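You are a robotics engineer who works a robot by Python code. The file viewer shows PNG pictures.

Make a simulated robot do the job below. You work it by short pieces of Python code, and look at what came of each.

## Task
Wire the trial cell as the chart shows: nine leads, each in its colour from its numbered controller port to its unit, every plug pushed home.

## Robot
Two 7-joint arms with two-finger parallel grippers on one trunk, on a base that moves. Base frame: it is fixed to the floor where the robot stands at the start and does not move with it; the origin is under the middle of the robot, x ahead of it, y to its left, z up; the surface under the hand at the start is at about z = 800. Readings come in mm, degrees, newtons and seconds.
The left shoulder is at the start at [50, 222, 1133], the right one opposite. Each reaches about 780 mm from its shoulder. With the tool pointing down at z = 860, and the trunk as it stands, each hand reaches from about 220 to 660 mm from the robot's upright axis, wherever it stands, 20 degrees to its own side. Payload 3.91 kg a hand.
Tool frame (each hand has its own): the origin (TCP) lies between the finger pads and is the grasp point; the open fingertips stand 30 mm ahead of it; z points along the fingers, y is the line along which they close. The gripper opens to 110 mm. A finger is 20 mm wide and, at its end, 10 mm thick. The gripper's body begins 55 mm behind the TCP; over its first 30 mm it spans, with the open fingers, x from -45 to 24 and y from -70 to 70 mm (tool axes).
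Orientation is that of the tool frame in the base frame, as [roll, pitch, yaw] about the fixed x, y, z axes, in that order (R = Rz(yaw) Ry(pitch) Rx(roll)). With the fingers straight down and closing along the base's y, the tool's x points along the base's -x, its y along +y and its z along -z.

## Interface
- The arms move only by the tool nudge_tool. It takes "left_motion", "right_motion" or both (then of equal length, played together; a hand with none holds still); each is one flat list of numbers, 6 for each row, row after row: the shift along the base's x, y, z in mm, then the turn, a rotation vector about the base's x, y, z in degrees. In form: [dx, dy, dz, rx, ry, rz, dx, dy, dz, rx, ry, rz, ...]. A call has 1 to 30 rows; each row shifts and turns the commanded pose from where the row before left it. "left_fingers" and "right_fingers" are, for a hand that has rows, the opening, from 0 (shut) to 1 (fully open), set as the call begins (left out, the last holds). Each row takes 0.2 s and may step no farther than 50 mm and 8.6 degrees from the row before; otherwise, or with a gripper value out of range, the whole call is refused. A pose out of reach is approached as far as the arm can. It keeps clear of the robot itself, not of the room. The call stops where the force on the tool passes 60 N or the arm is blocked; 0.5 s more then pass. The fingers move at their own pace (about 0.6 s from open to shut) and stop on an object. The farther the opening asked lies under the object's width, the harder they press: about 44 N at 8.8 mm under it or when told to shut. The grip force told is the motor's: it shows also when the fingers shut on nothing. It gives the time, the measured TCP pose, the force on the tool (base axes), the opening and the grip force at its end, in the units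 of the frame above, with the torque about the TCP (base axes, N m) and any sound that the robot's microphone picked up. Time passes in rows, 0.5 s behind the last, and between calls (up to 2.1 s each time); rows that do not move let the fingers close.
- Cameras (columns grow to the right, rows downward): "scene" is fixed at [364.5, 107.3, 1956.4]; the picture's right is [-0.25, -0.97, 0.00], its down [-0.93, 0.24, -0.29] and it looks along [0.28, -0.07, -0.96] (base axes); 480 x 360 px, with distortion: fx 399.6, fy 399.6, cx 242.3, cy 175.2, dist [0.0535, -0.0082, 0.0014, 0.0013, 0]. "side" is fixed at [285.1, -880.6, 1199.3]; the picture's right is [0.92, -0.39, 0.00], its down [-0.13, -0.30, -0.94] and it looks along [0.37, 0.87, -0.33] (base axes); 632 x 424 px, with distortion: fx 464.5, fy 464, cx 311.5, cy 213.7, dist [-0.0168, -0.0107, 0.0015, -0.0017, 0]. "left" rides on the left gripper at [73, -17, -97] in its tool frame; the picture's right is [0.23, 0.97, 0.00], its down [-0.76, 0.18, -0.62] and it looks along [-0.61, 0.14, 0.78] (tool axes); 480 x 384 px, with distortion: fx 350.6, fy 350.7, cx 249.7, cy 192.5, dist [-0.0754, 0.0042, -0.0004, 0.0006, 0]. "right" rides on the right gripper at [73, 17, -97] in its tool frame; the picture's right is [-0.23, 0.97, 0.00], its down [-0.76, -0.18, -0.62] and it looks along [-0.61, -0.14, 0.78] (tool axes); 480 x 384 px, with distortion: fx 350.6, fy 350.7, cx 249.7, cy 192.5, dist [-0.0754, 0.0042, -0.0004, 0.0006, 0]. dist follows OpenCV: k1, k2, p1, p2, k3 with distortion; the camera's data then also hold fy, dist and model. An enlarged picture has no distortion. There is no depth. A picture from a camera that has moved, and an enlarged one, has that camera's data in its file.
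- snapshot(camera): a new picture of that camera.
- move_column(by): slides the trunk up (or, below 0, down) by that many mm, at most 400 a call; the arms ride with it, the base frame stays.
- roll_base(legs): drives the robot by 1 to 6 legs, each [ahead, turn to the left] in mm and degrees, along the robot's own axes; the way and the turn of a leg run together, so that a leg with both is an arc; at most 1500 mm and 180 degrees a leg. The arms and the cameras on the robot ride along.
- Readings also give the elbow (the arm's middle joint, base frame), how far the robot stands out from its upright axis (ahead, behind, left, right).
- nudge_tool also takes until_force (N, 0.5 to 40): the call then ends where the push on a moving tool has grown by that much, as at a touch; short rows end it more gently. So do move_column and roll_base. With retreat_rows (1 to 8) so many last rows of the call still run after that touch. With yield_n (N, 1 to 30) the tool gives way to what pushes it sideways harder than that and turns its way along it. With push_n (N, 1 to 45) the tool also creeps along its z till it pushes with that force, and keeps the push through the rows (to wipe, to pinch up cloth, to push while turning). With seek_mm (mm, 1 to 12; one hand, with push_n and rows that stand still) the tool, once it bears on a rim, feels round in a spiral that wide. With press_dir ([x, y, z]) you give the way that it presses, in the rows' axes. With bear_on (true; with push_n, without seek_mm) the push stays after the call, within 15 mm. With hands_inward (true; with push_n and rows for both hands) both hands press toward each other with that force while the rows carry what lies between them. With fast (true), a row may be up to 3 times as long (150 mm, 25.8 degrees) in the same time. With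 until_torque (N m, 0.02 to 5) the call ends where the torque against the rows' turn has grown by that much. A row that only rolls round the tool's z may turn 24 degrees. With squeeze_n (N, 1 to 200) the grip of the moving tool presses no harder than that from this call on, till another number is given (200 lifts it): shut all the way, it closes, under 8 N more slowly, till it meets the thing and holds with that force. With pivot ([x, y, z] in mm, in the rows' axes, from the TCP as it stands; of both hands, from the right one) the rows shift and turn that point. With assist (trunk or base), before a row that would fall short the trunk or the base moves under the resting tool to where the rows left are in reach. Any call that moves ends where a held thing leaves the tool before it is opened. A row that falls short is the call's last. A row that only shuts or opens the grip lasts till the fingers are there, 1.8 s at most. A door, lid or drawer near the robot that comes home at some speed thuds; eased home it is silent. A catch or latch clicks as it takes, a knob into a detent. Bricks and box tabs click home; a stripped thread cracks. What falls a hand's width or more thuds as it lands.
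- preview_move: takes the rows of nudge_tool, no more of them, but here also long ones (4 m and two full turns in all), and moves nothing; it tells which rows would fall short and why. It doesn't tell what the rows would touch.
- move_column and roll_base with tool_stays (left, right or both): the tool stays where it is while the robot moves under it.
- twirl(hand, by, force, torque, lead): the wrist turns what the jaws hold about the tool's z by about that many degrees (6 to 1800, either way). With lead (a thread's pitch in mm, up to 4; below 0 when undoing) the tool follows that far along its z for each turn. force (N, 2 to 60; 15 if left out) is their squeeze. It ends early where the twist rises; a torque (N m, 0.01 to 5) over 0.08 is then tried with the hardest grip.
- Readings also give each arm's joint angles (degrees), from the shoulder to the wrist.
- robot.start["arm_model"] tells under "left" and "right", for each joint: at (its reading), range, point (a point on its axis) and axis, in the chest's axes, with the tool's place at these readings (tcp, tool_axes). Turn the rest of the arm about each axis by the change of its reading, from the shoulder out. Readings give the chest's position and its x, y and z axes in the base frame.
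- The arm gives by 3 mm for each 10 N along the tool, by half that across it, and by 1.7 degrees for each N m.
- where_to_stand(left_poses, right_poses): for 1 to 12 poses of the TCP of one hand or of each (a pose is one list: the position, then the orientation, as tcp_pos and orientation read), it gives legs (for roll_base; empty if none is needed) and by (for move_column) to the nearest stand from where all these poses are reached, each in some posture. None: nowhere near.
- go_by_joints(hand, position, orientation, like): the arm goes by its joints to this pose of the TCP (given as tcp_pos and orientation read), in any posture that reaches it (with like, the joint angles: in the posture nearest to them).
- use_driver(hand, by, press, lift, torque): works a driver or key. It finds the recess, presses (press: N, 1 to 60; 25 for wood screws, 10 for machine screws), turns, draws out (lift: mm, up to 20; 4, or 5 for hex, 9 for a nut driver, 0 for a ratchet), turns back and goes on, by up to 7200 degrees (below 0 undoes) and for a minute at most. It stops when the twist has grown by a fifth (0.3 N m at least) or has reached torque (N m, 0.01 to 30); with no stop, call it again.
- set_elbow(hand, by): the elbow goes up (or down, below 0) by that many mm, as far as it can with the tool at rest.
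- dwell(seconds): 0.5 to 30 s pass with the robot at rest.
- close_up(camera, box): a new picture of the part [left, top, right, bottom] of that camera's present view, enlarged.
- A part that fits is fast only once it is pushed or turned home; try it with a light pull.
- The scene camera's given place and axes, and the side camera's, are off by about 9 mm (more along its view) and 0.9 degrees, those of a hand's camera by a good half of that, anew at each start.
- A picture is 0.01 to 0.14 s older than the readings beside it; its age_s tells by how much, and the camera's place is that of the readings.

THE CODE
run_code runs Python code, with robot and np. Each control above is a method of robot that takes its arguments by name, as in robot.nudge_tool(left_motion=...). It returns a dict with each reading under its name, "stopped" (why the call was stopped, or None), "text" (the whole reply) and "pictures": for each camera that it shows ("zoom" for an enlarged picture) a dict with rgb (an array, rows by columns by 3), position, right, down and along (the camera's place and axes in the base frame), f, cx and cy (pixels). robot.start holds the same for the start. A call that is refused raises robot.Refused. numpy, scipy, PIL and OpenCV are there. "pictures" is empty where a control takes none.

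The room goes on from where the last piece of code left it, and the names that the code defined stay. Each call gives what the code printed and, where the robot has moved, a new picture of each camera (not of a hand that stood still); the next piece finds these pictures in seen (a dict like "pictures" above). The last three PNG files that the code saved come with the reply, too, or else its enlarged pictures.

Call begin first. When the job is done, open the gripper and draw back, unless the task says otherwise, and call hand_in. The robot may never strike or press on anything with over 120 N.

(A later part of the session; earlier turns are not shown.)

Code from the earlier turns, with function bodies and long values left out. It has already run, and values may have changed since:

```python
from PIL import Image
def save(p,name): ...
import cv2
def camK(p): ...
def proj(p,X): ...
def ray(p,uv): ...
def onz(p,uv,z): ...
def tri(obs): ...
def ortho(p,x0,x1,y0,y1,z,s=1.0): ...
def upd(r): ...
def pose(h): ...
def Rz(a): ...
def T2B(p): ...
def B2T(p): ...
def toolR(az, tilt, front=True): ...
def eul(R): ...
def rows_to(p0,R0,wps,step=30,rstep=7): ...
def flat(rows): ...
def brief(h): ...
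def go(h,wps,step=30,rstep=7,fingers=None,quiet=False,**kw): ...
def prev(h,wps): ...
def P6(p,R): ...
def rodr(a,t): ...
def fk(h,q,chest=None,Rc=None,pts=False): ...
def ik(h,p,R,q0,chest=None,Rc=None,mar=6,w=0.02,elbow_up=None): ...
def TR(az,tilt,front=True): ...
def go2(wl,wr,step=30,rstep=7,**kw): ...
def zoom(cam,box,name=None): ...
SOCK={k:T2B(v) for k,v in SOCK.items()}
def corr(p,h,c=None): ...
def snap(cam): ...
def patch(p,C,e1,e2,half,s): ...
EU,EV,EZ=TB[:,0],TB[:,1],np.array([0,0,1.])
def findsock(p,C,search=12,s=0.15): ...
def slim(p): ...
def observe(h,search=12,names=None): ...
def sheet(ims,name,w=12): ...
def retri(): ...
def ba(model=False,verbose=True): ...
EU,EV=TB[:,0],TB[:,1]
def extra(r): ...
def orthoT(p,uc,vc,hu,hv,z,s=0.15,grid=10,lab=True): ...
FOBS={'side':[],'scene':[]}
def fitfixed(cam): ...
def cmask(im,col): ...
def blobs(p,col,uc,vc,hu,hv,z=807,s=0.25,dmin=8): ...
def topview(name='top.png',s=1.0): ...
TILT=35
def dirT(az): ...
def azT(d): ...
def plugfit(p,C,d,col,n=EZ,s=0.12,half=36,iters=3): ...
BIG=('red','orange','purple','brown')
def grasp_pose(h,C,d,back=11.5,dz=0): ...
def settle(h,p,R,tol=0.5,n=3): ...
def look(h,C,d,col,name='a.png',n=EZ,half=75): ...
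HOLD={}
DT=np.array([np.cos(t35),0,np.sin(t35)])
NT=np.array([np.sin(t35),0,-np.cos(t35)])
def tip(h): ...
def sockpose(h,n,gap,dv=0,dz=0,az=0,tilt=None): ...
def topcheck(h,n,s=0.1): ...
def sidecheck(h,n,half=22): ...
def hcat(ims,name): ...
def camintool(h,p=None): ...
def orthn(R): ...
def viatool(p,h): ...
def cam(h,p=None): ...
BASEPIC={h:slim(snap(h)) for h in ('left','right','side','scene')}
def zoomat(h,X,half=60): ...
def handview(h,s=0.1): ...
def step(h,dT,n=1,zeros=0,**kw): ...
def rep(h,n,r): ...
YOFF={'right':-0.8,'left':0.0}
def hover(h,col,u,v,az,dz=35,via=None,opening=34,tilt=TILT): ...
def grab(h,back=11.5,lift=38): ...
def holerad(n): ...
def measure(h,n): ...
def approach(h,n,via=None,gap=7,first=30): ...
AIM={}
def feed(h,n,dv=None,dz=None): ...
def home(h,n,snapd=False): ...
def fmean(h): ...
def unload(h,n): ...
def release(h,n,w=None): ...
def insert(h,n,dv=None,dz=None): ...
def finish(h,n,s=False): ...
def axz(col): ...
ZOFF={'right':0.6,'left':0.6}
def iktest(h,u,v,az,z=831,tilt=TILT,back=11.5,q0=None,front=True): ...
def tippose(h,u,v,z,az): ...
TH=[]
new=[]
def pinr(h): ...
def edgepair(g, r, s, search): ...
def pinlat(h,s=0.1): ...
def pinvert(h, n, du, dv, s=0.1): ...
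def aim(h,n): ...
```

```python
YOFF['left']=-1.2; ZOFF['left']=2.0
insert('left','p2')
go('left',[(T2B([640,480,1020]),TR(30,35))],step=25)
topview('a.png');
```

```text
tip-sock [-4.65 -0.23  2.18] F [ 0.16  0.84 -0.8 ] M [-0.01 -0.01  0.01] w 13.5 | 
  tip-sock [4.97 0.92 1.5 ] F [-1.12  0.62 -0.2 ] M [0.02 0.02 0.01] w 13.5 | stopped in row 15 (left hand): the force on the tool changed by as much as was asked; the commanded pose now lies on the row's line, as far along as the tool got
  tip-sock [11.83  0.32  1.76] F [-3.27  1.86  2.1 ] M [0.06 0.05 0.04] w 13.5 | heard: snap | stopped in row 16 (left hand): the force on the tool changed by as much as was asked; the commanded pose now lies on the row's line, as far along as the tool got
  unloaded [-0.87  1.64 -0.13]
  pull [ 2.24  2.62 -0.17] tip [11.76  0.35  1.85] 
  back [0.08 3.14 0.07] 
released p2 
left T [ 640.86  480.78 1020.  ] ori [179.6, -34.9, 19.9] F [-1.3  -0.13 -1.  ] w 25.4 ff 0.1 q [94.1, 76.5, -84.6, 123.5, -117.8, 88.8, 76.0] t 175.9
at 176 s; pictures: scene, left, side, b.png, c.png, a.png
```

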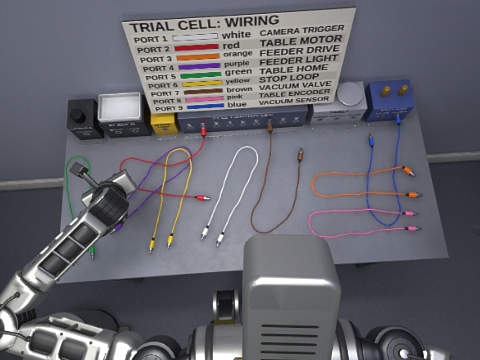

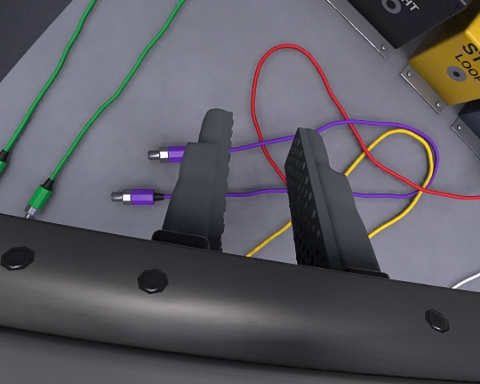

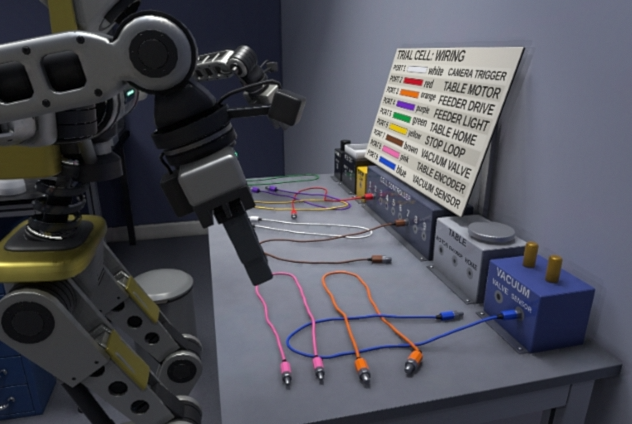

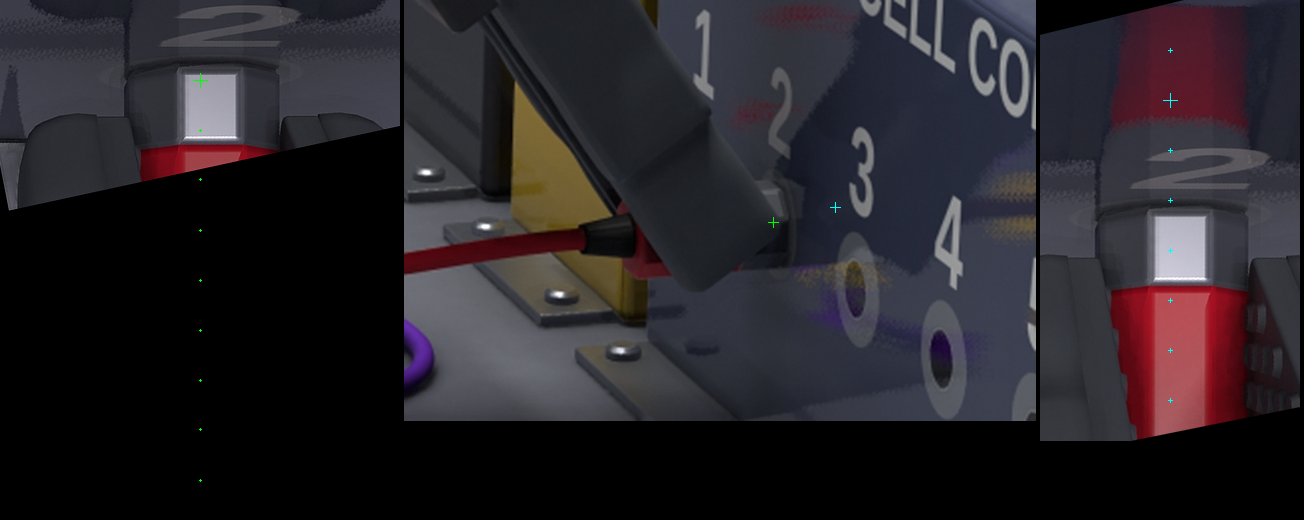

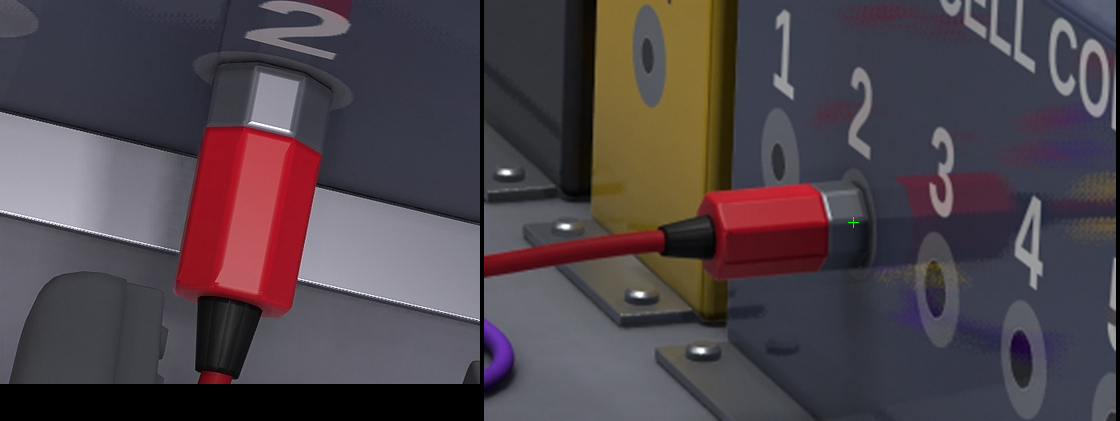

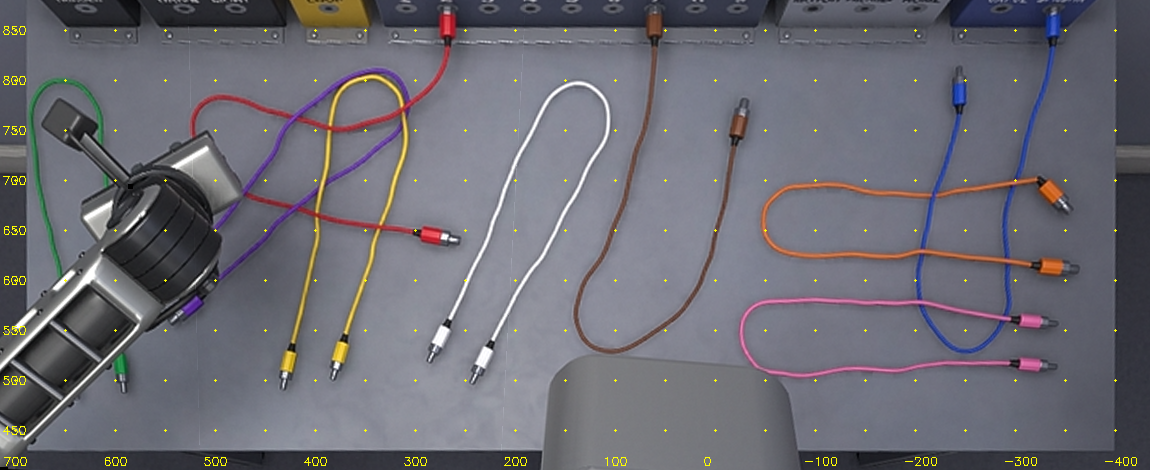

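```python
p,R=grasp_pose('left',T2B([627,523,807]),dirT(130))
prev('left',[(T2B([640,500,950]),TR(90,35)),(p+[0,0,80],R),(p,R)])
hover('left','purple',627,523,130,via=[(T2B([640,500,950]),TR(90,35))],opening=34)
```

```text
every row is in reach
left T [634.9  514.16 865.8 ] ori [179.8, -34.9, 120.2] F [-0.45  0.83 -0.8 ] w 34.2 ff 0.1 q [88.8, 48.9, -109.0, 79.4, -98.3, 103.5, 161.6] t 181.0
purple C [627.08 521.43 807.7 ] az 132.8 {'len': np.float64(20.5), 'wid': 15.4, 'kl': np.float64(-0.0), 'kr': np.float64(0.0)}
at 181 s; pictures: scene, left, side, a.png
```

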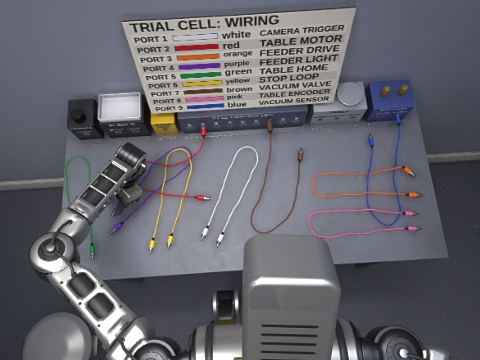

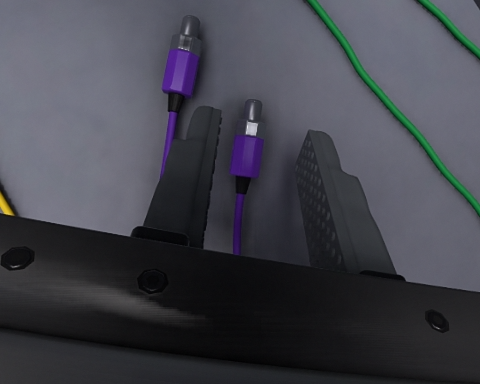

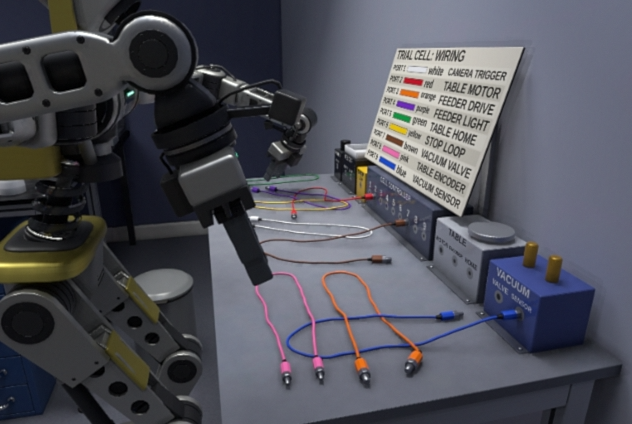

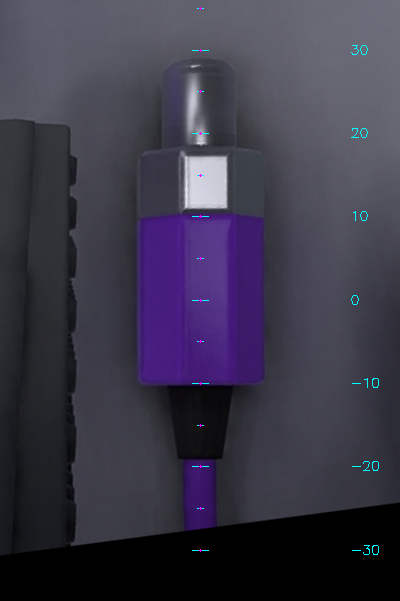

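```python
if grab('left'):
    approach('left','light',via=[tippose('left',660,555,865,90),tippose('left',730,520,865,40),tippose('left',790,478,852,8)])
```

```text
purple C [627.32 522.3  807.7 ] az 132.6 {'len': np.float64(20.6), 'wid': 15.6, 'kl': np.float64(0.0), 'kr': np.float64(0.0)}
purple C [626.69 522.45 807.7 ] az 133.0 {'len': np.float64(20.5), 'wid': 15.6, 'kl': np.float64(-0.2), 'kr': np.float64(0.8)}
in tool [-4.25 -0.24 24.81] [ 0.82 -0.    0.57] tcp z 830.5
width 13.4 44.3 
left T [806.77 467.96 868.6 ] ori [-179.7, -35.0, -10.1] F [-0.11 -0.53 -0.3 ] w 13.4 ff 44.0 q [95.4, 51.5, -118.9, 79.0, -106.0, 37.0, 41.4] t 194.2
pin lateral 0.2 (0.271) tip-sock [-7.17  0.08  2.65] hole at du -1.1 dv 0.1 (0.49) pin height by side 1.6 (0.142) => move v 0.0 z -1.6
at 194 s; pictures: scene, left, side, a.png, b.png
```

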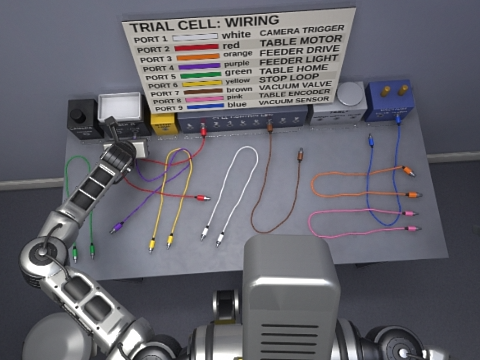

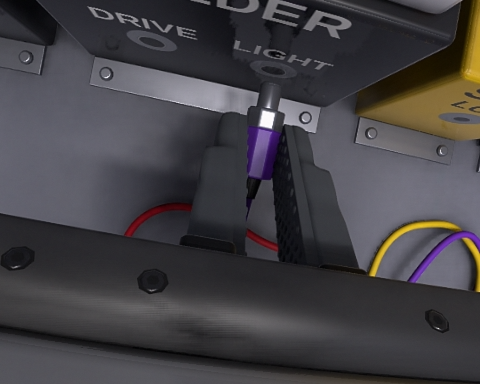

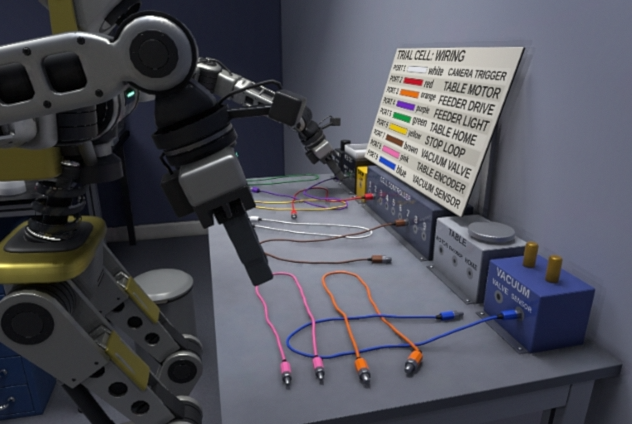

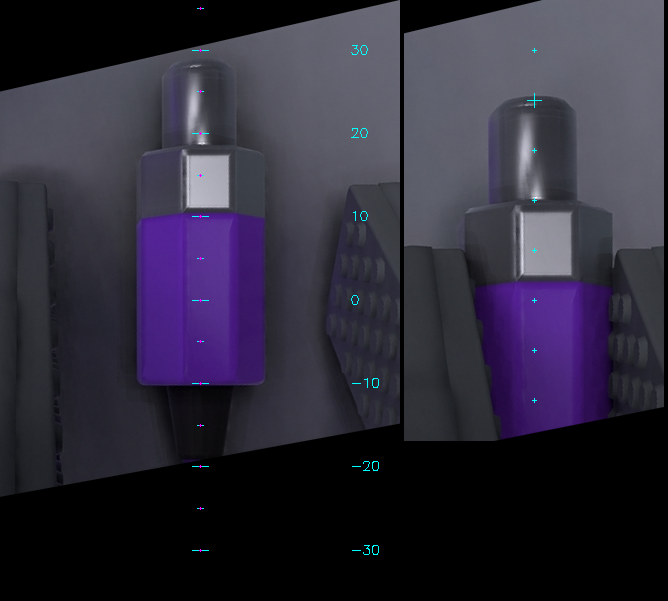

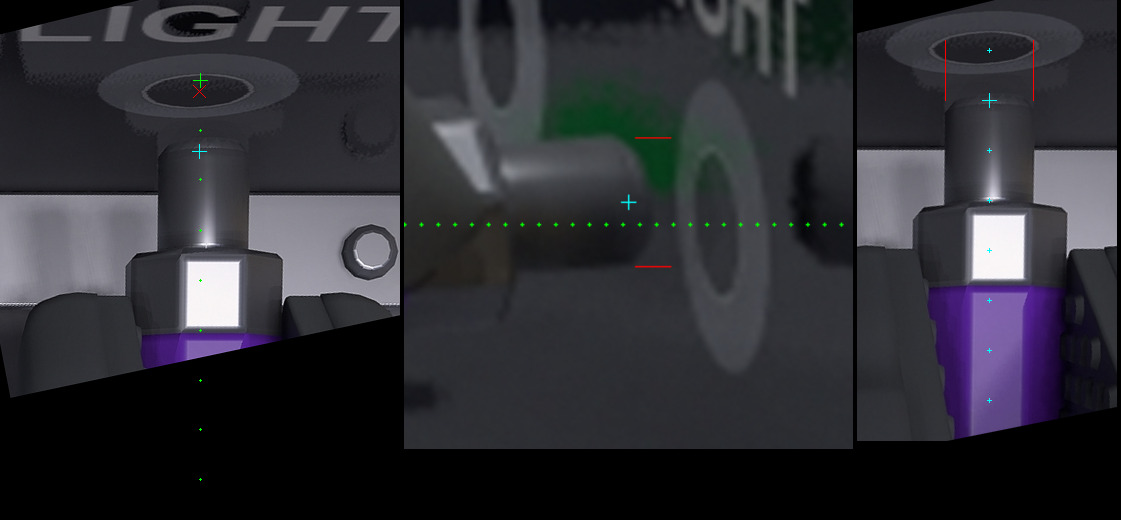

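```python
ZOFF['left']=1.4
insert('left','light')
go('left',[(T2B([600,620,1030]),TR(0,35))],step=25)
topview('a.png');
```

```text
tip-sock [-6.44  0.51  0.65] F [-0.31 -0.56  0.5 ] M [-0.02 -0.    0.  ] w 13.4 | 
  tip-sock [ 4.07 -0.84  0.6 ] F [-0.89  0.45 -1.3 ] M [0.02 0.04 0.01] w 13.4 | stopped in row 14 (left hand): the force on the tool changed by as much as was asked; the commanded pose now lies on the row's line, as far along as the tool got
  tip-sock [11.11 -0.9   1.22] F [-4.16  1.71  2.2 ] M [0.01 0.18 0.05] w 13.4 | heard: snap | stopped in row 16 (left hand): the force on the tool changed by as much as was asked; the commanded pose now lies on the row's line, as far along as the tool got
  unloaded [ 0.    2.7  -0.28]
  pull [ 4.82  2.94 -0.78] tip [ 9.79  0.85 -0.46] 
  back [-0.19  2.97 -0.35] 
released light 
left T [ 598.96  620.04 1029.9 ] ori [179.8, -35.3, -9.8] F [-0.05  0.3   0.5 ] w 25.5 ff 0.2 q [119.8, 102.7, -103.3, 109.2, -95.4, 72.1, 8.0] t 213.2
at 213 s; pictures: scene, left, side, b.png, c.png, a.png
```

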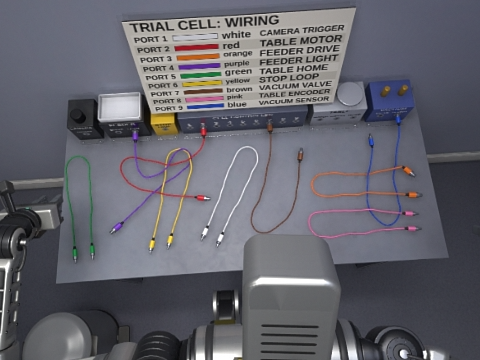

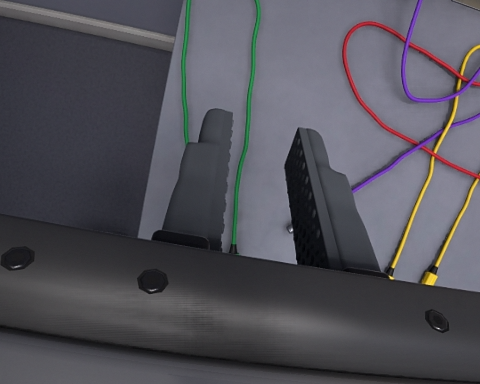

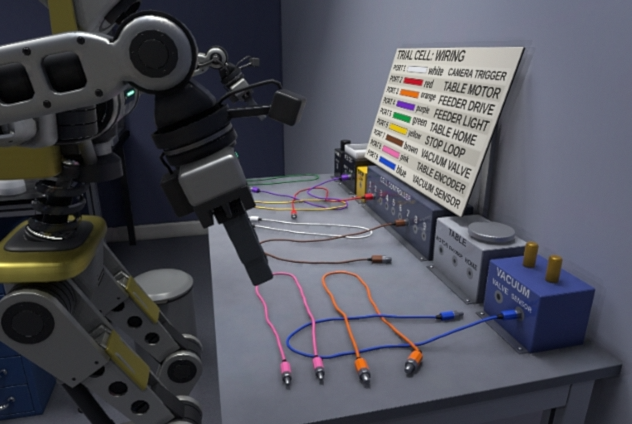

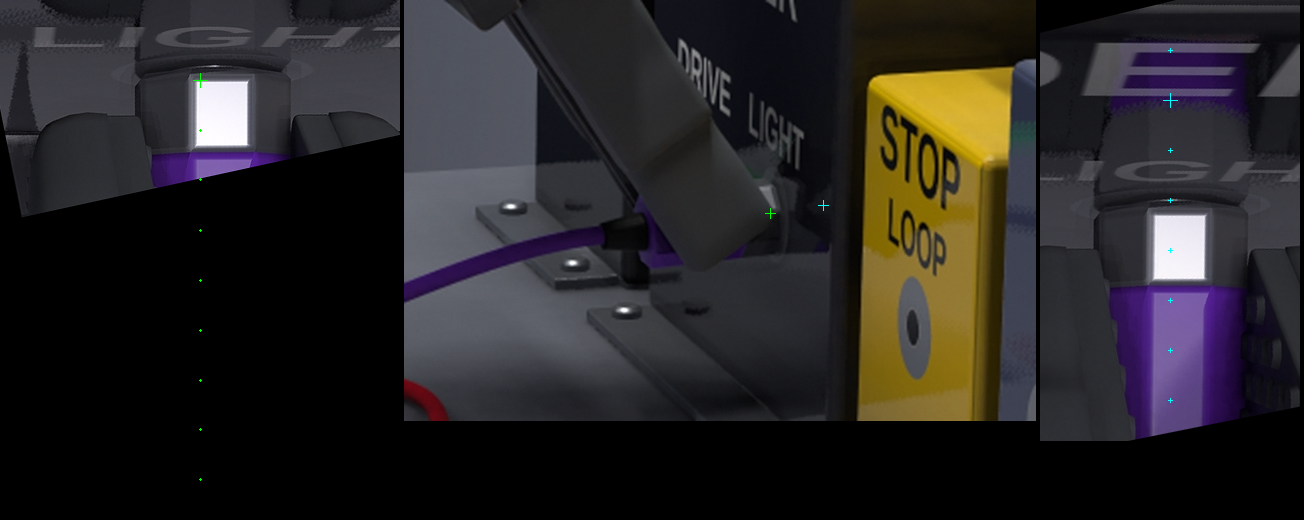

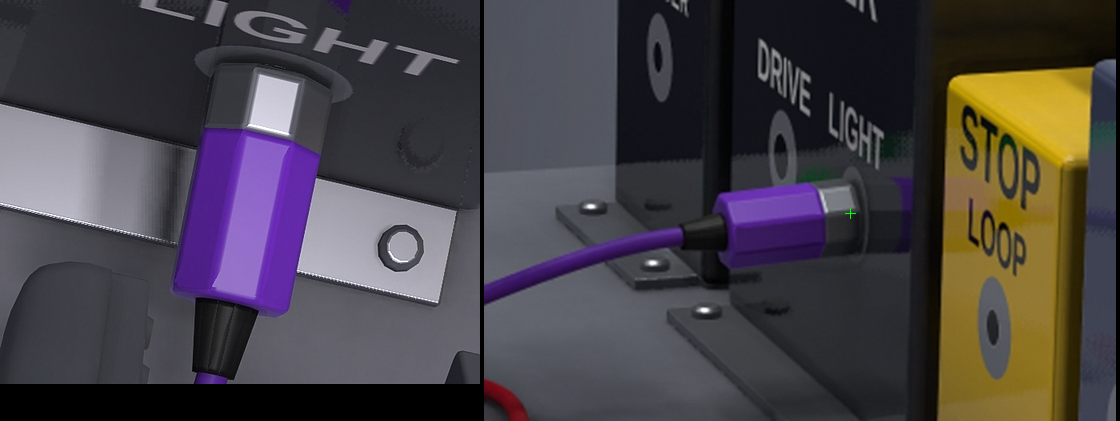

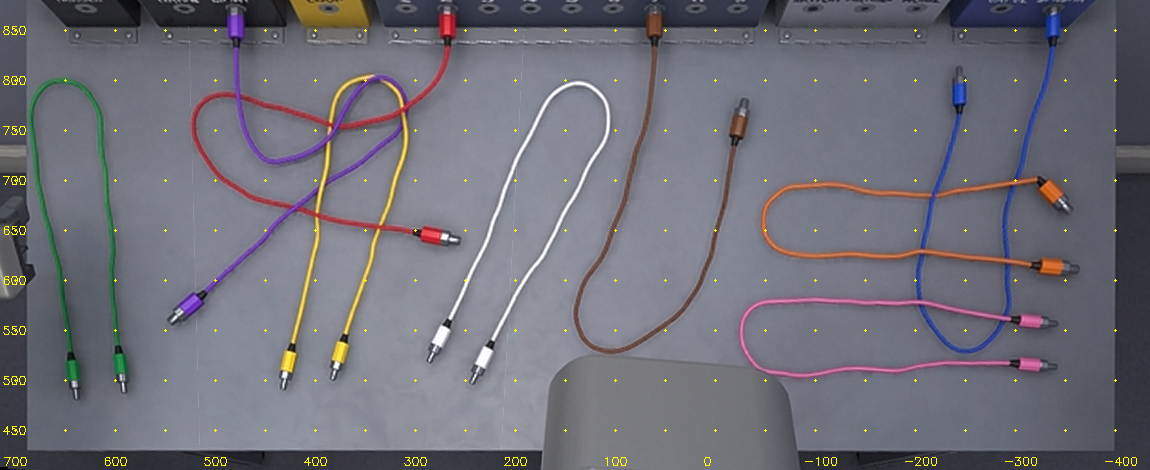

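```python
p,R=grasp_pose('left',T2B([522,426,807]),dirT(170))
via=[(T2B([580,500,980]),TR(-70,35)),(T2B([540,450,950]),TR(-140,35))]
prev('left',via+[(p+[0,0,80],R),(p,R),(T2B([450,465,860]),TR(-175,35)),(T2B([370,540,880]),TR(-140,35)),(T2B([320,620,890]),TR(-100,35))])
hover('left','yellow',522,426,170,via=via,opening=32)
```

```text
every row is in reach
left T [533.96 424.56 865.7 ] ori [-180.0, -35.0, 160.4] F [-0.05  0.3  -0.1 ] w 32.6 ff 0.2 q [99.9, 53.4, -124.1, 98.7, -69.0, 93.2, -150.0] t 221.2
yellow C [517.73 424.6  805.6 ] az 167.5 {'len': np.float64(20.6), 'wid': 12.2, 'kl': np.float64(0.0), 'kr': np.float64(0.0)}
at 221 s; pictures: scene, left, side, a.png
```

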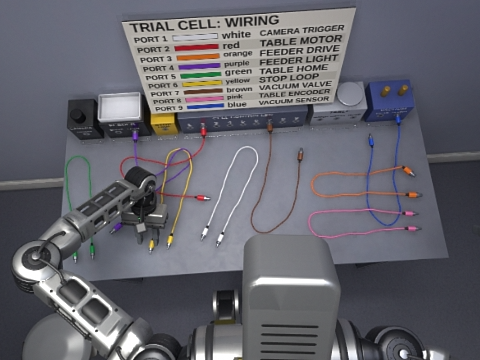

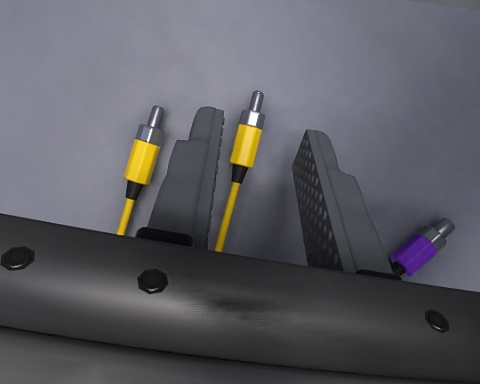

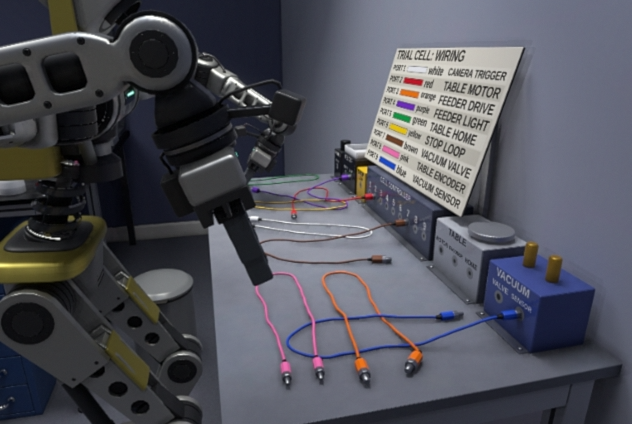

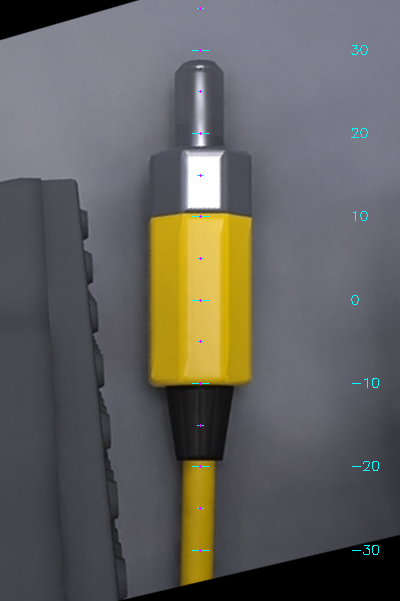

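```python
if grab('left',lift=20):
    go('left',[tippose('left',420,460,835,-180),tippose('left',350,510,845,-155)],step=12,rstep=4,until_force=4)
    topview('b.png');
```

```text
yellow C [516.92 424.83 805.6 ] az 167.7 {'len': np.float64(20.6), 'wid': 12.4, 'kl': np.float64(0.7), 'kr': np.float64(0.8)}
yellow C [517.62 424.38 805.6 ] az 167.4 {'len': np.float64(20.6), 'wid': 12.5, 'kl': np.float64(0.0), 'kr': np.float64(-0.0)}
in tool [-5.61  0.58 27.79] [0.82 0.   0.57] tcp z 831.6
width 10.7 43.8 
left T [384.92 529.28 870.  ] ori [-180.0, -35.1, -165.0] F [ 0.15  0.33 -0.1 ] w 10.7 ff 44.1 q [100.8, 100.5, -120.6, 115.4, -77.3, 99.6, -138.9] t 233.4
at 236 s; pictures: scene, left, side, a.png, b.png
```

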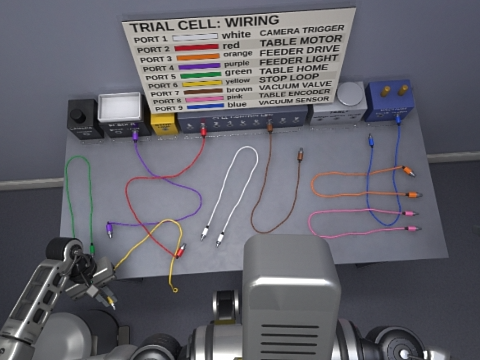

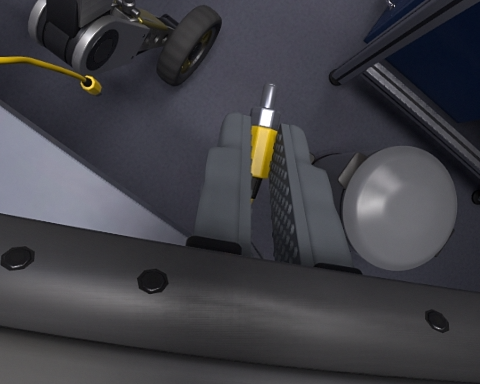

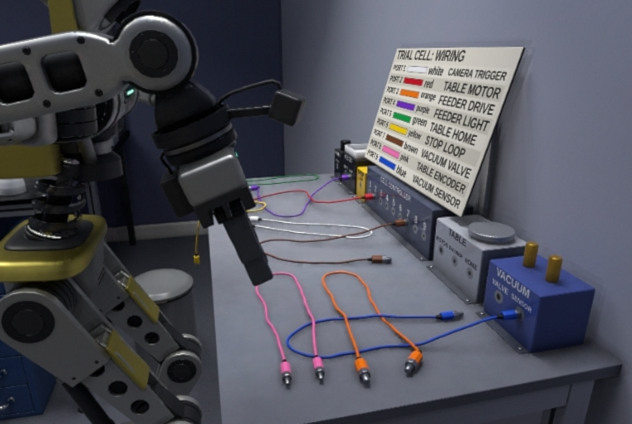

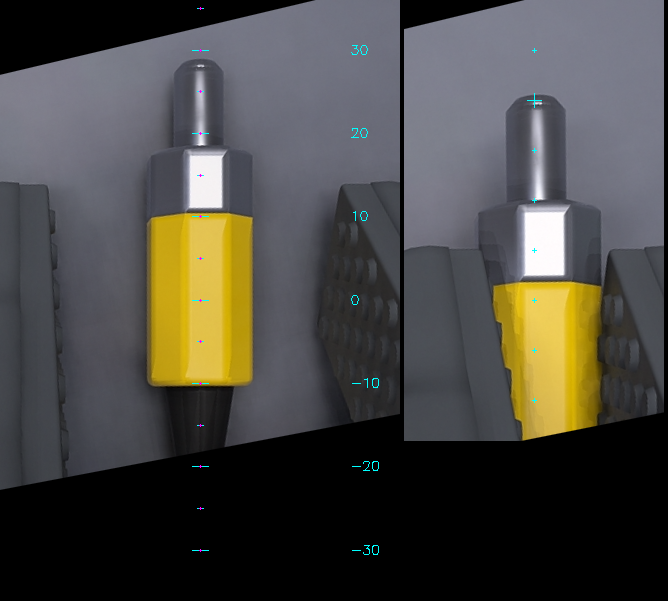

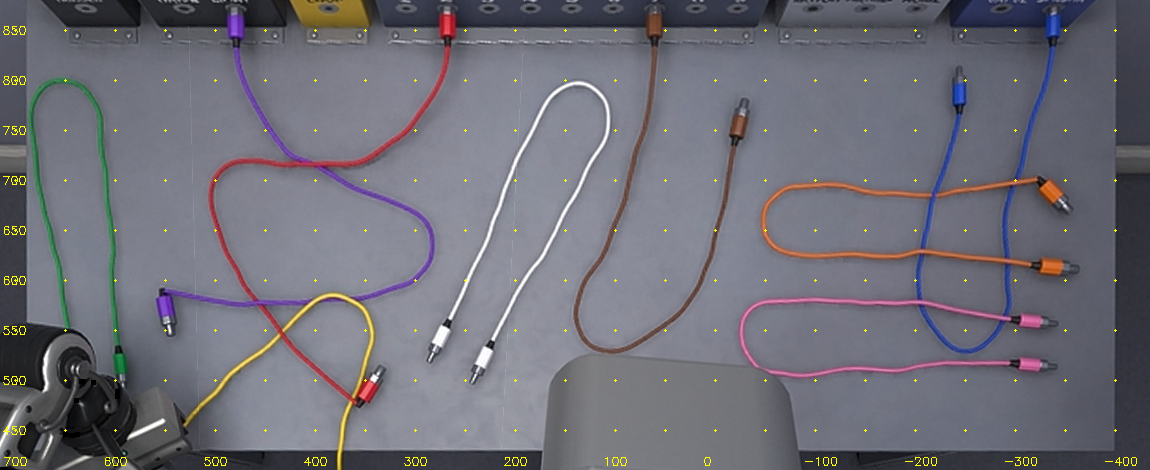

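```python
def sideview(name,box=(150,150,420,330)):
    save(zoom('side',box),name)
X,e=tri([(cam('left'),(92,86)),(cam('side'),(196,257))]); print('hanging plug',B2T(X),e)
go('left',[tippose('left',430,490,845,-140),tippose('left',520,500,860,-90)],step=12,rstep=4,until_force=4)
topview('a.png'); sideview('b.png')
```

```text
hanging plug [390.72 387.83 666.33] [0.54, 0.54]
left T [521.69 539.07 888.4 ] ori [180.0, -34.9, -99.9] F [ 0.46 -1.44  0.2 ] w 10.7 ff 44.1 q [98.1, 95.7, -113.6, 97.3, -56.8, 75.8, -96.7] t 244.3
at 244 s; pictures: scene, left, side, a.png, b.png
```

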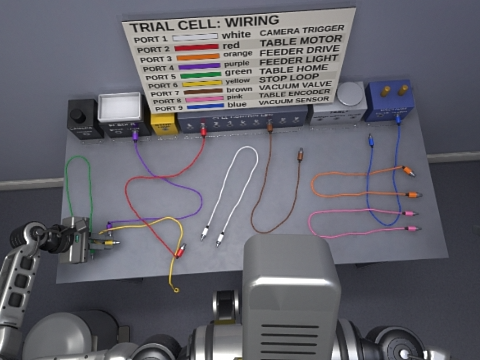

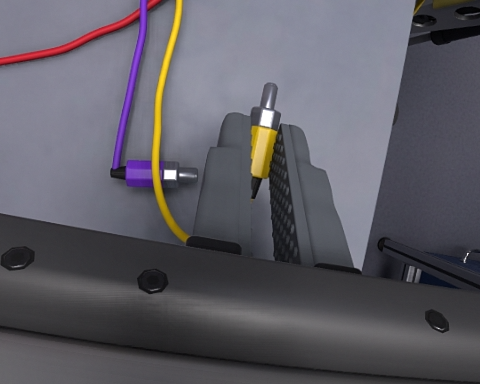

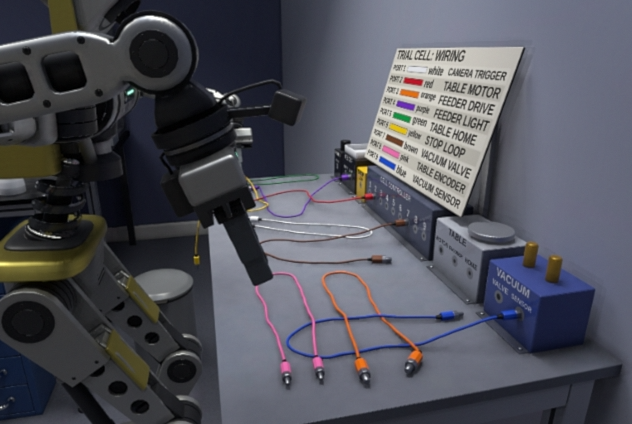

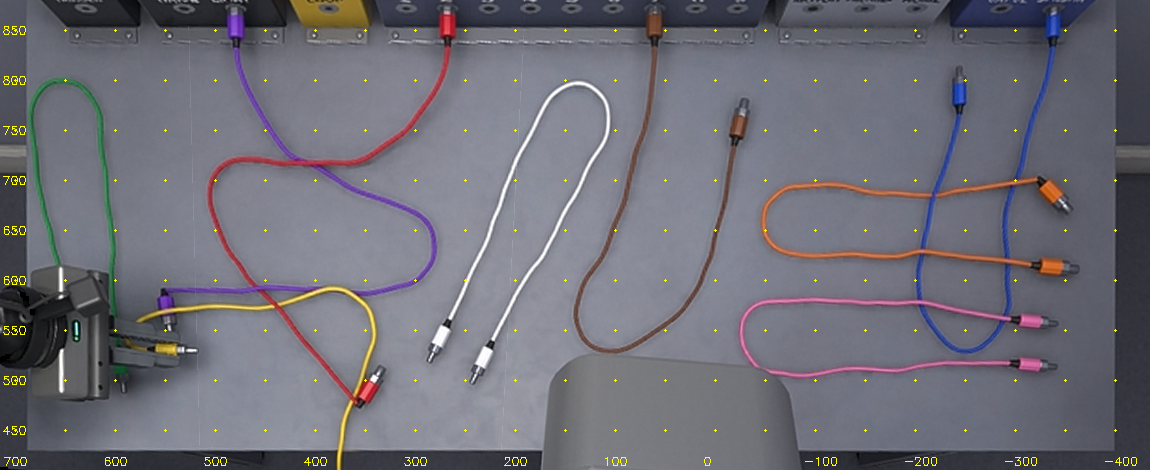

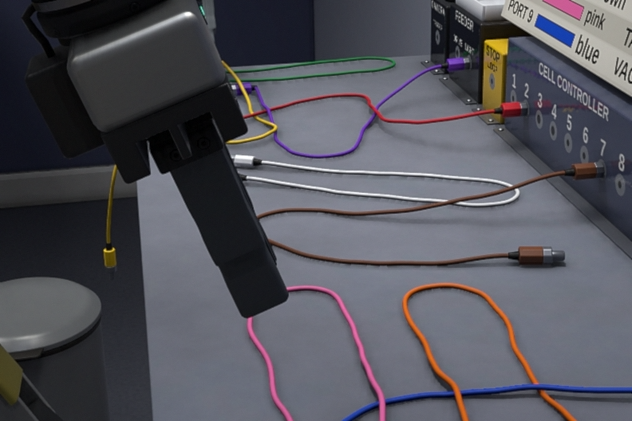

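```python
go('left',[tippose('left',640,490,875,-45),tippose('left',740,430,865,-15)],step=12,rstep=4,until_force=4)
approach('left','stop',via=[tippose('left',790,390,855,-3)])
topview('a.png');
```

```text
left T [699.18 440.56 889.7 ] ori [179.7, -34.9, -25.2] F [ 0.73 -0.68 -0.5 ] w 10.7 ff 43.8 q [95.9, 71.2, -114.7, 107.3, -113.1, 39.8, 33.2] t 253.5
left T [806.9  380.98 870.  ] ori [-179.9, -35.1, -9.9] F [ 0.42 -1.25  0.4 ] w 10.7 ff 43.8 q [89.5, 44.4, -110.4, 83.4, -118.9, 45.4, 57.0] t 257.8
pin lateral 0.5 (0.255) tip-sock [-6.45  2.69  0.88] hole at du -0.7 dv 0.7 (0.53) pin height by side 1.3 (0.138) => move v -2.0 z -1.3
at 258 s; pictures: scene, left, side, b.png, a.png
```

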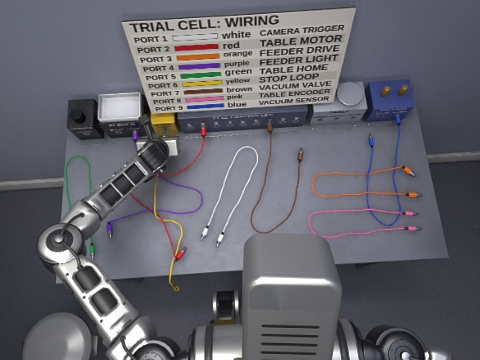

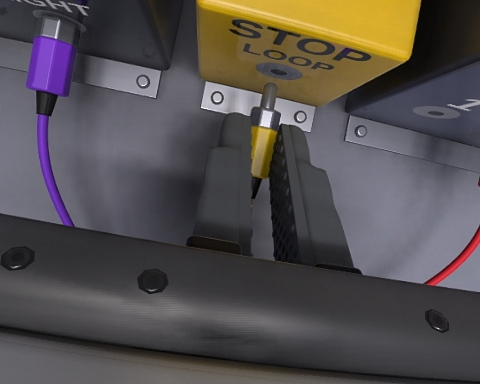

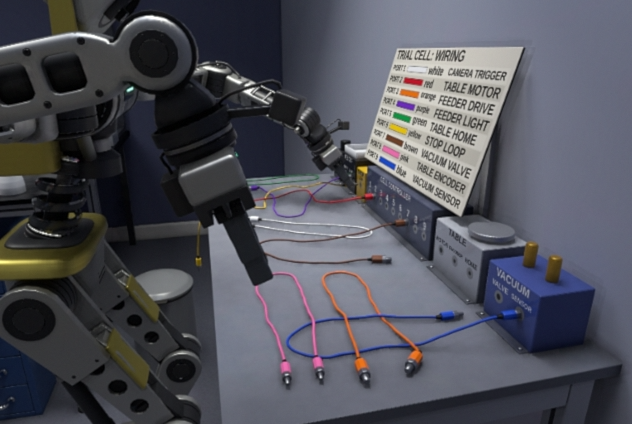

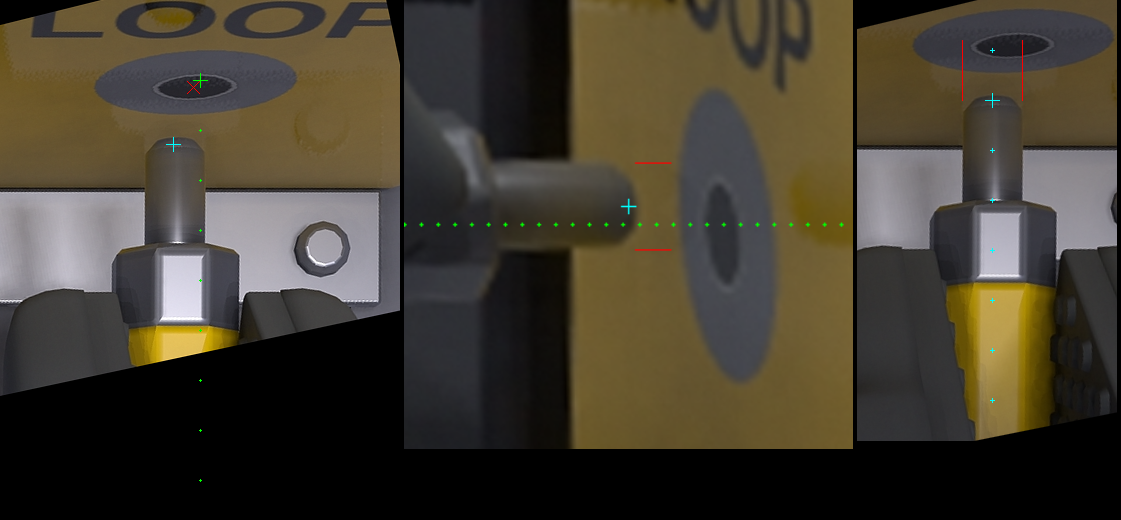

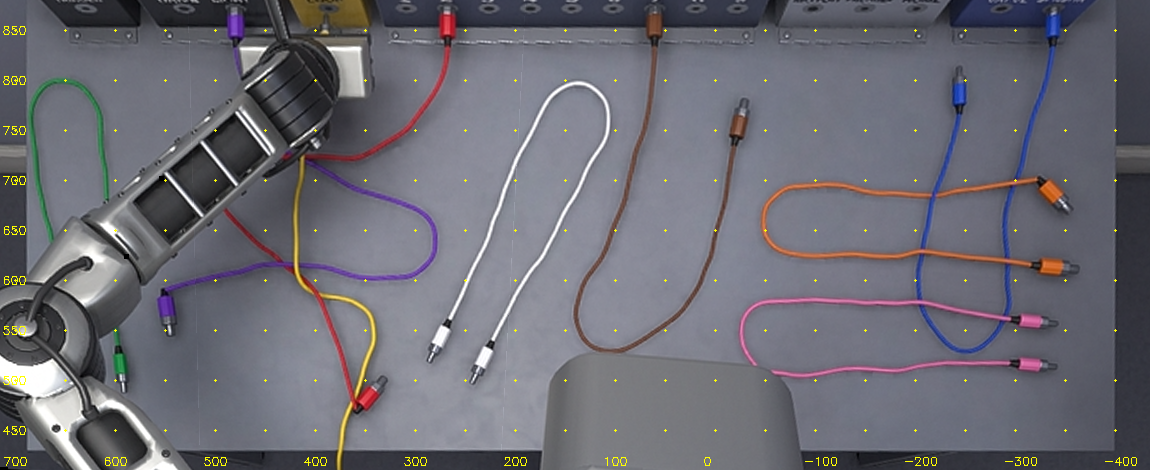

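```python
insert('left','stop')
go('left',[(T2B([700,400,960]),TR(0,35)),(T2B([510,390,930]),TR(-20,35))],step=25)
z=zoomat('left',T2B([530,380,803]),200)
Image.fromarray(orthoT(z,530,390,110,110,804,0.3,grid=20)).save('a.png')
```

```text
tip-sock [-3.74  0.02  0.88] F [-0.28 -0.15 -0.2 ] M [-0.    0.01 -0.02] w 10.7 | 
  tip-sock [ 5.72  0.38 -0.49] F [-0.65  0.8  -0.5 ] M [0.01 0.06 0.04] w 10.7 | stopped in row 14 (left hand): the force on the tool changed by as much as was asked; the commanded pose now lies on the row's line, as far along as the tool got
  tip-sock [11.05 -0.17  0.6 ] F [-4.35  1.67  1.8 ] M [0.04 0.07 0.08] w 10.7 | heard: snap | stopped in row 16 (left hand): the force on the tool changed by as much as was asked; the commanded pose now lies on the row's line, as far along as the tool got
  unloaded [-0.84  0.26 -0.66]
  pull [ 2.84  0.57 -1.74] tip [10.79  0.73  0.09] 
  back [ 0.35  0.16 -0.47] 
released stop 
stopped: None | left hand out of reach, approached as far as the arm can: row 11 (row 11: joint 4 at its end (1 is at the shoulder); short by 21.0 mm and 2.0 degrees)
left T [554.41 392.52 934.8 ] ori [179.9, -34.7, -25.3] F [-0.1  -0.02  0.1 ] w 23.0 ff 0.0 q [97.2, 91.1, -109.3, 143.9, -125.0, 57.3, 47.7] t 275.5
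at 275 s; pictures: scene, left, side, b.png, c.png, a.png
```

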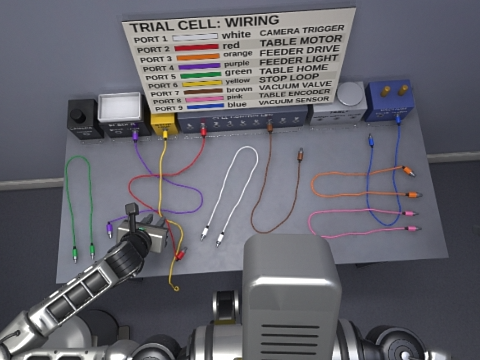

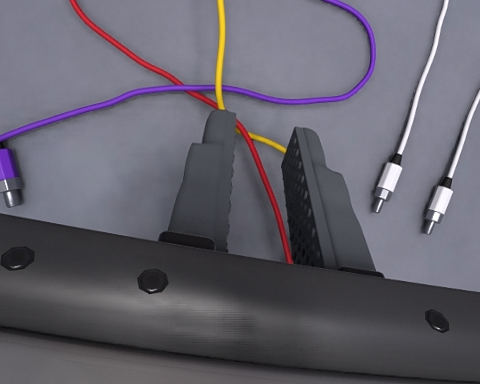

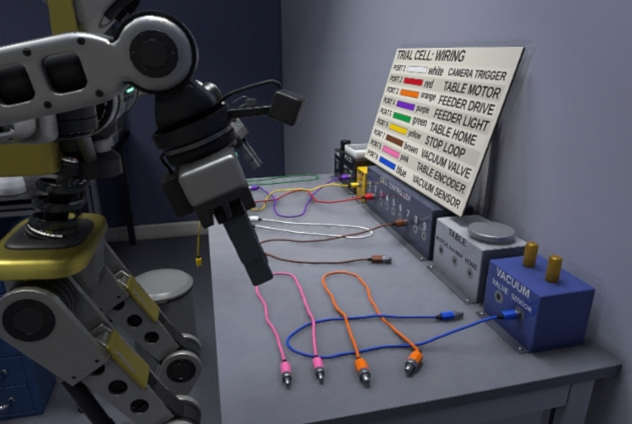

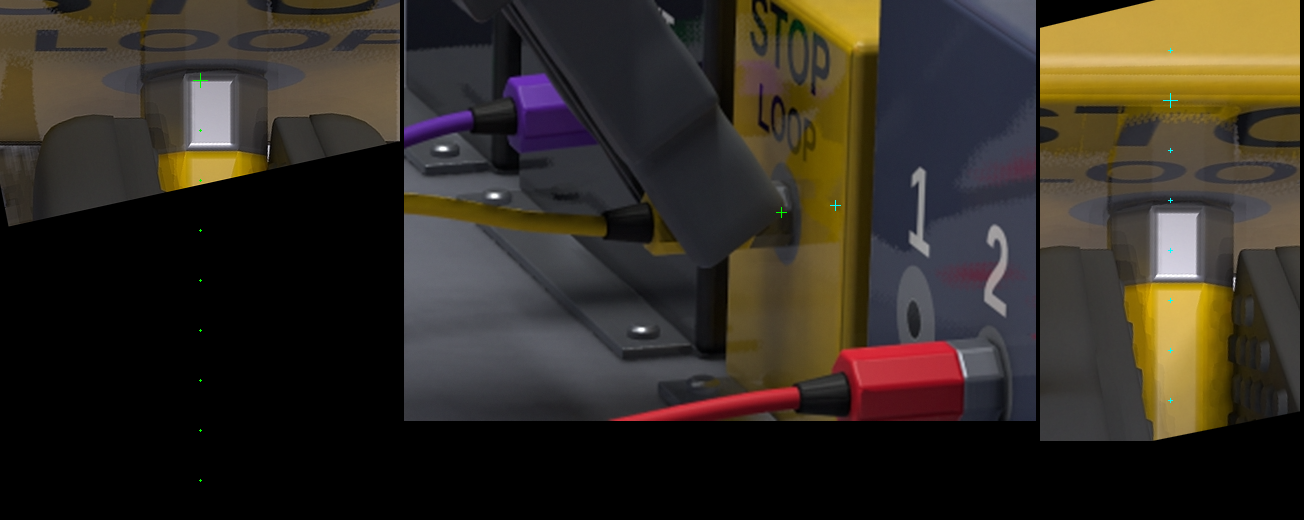

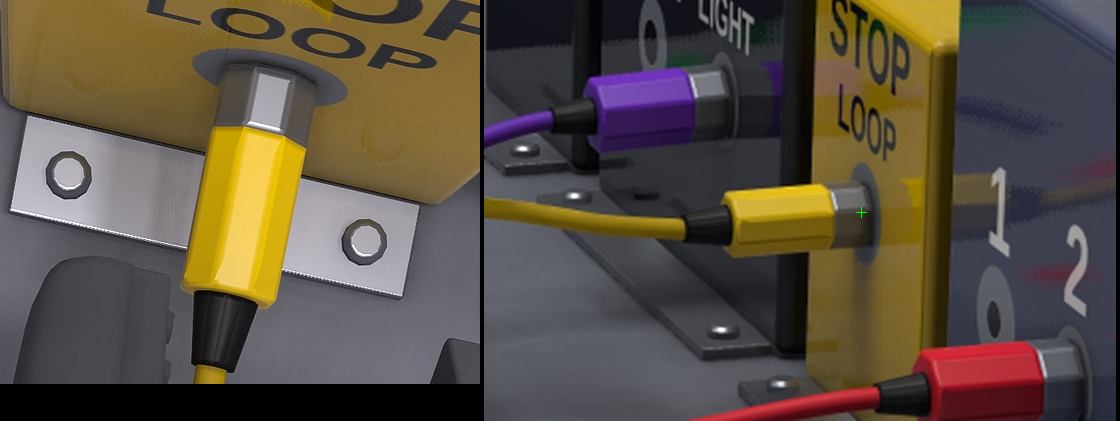

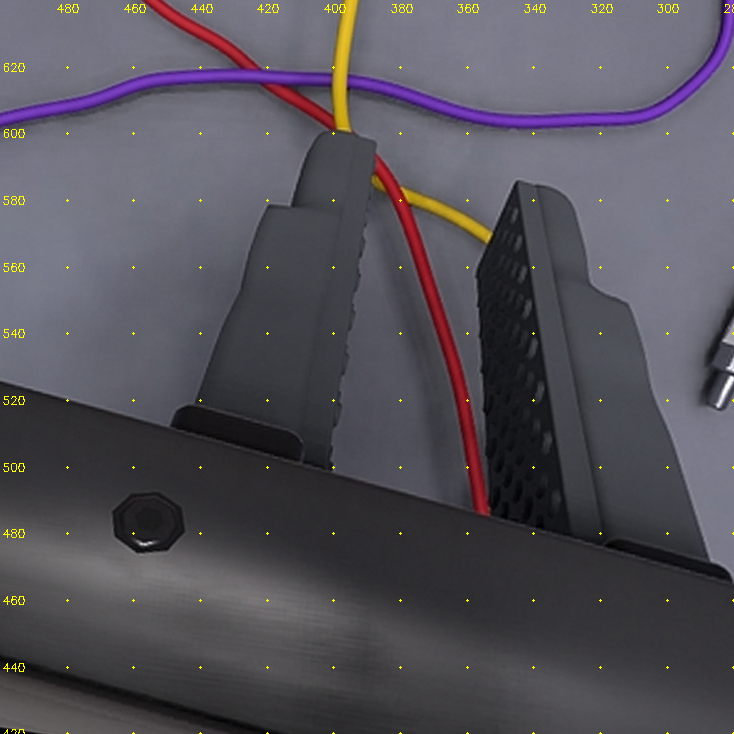

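```python
go('left',[(T2B([600,380,960]),TR(-60,35))],step=15); settle('left',T2B([600,380,960]),TR(-60,35)); brief('left')
hover('left','white',537,275,153,via=[(T2B([570,330,950]),TR(-140,35))],opening=32)
```

```text
left T [599.93 378.98 960.5 ] ori [179.7, -35.0, -69.7] F [ 0.45 -0.23  0.8 ] w 23.0 ff 0.1 q [98.1, 83.1, -102.6, 120.7, -76.2, 53.6, -27.1] t 277.4
left T [600.22 378.52 959.  ] ori [179.9, -35.0, -69.5] F [-0.41  0.03  0.4 ] w 23.0 ff 0.1 q [97.9, 83.1, -102.5, 120.8, -76.4, 53.4, -26.9] t 279.1
left T [546.65 269.52 864.1 ] ori [-179.7, -34.9, 142.5] F [ 0.89 -0.45 -0.1 ] w 31.7 ff 0.0 q [87.2, 27.7, -108.7, 93.2, -71.8, 97.6, -142.5] t 285.6
white C [541.56 272.32 805.6 ] az 153.4 {'len': np.float64(20.3), 'wid': 12.7, 'kl': np.float64(0.0), 'kr': np.float64(-0.0)}
at 286 s; pictures: scene, left, side, a.png
```

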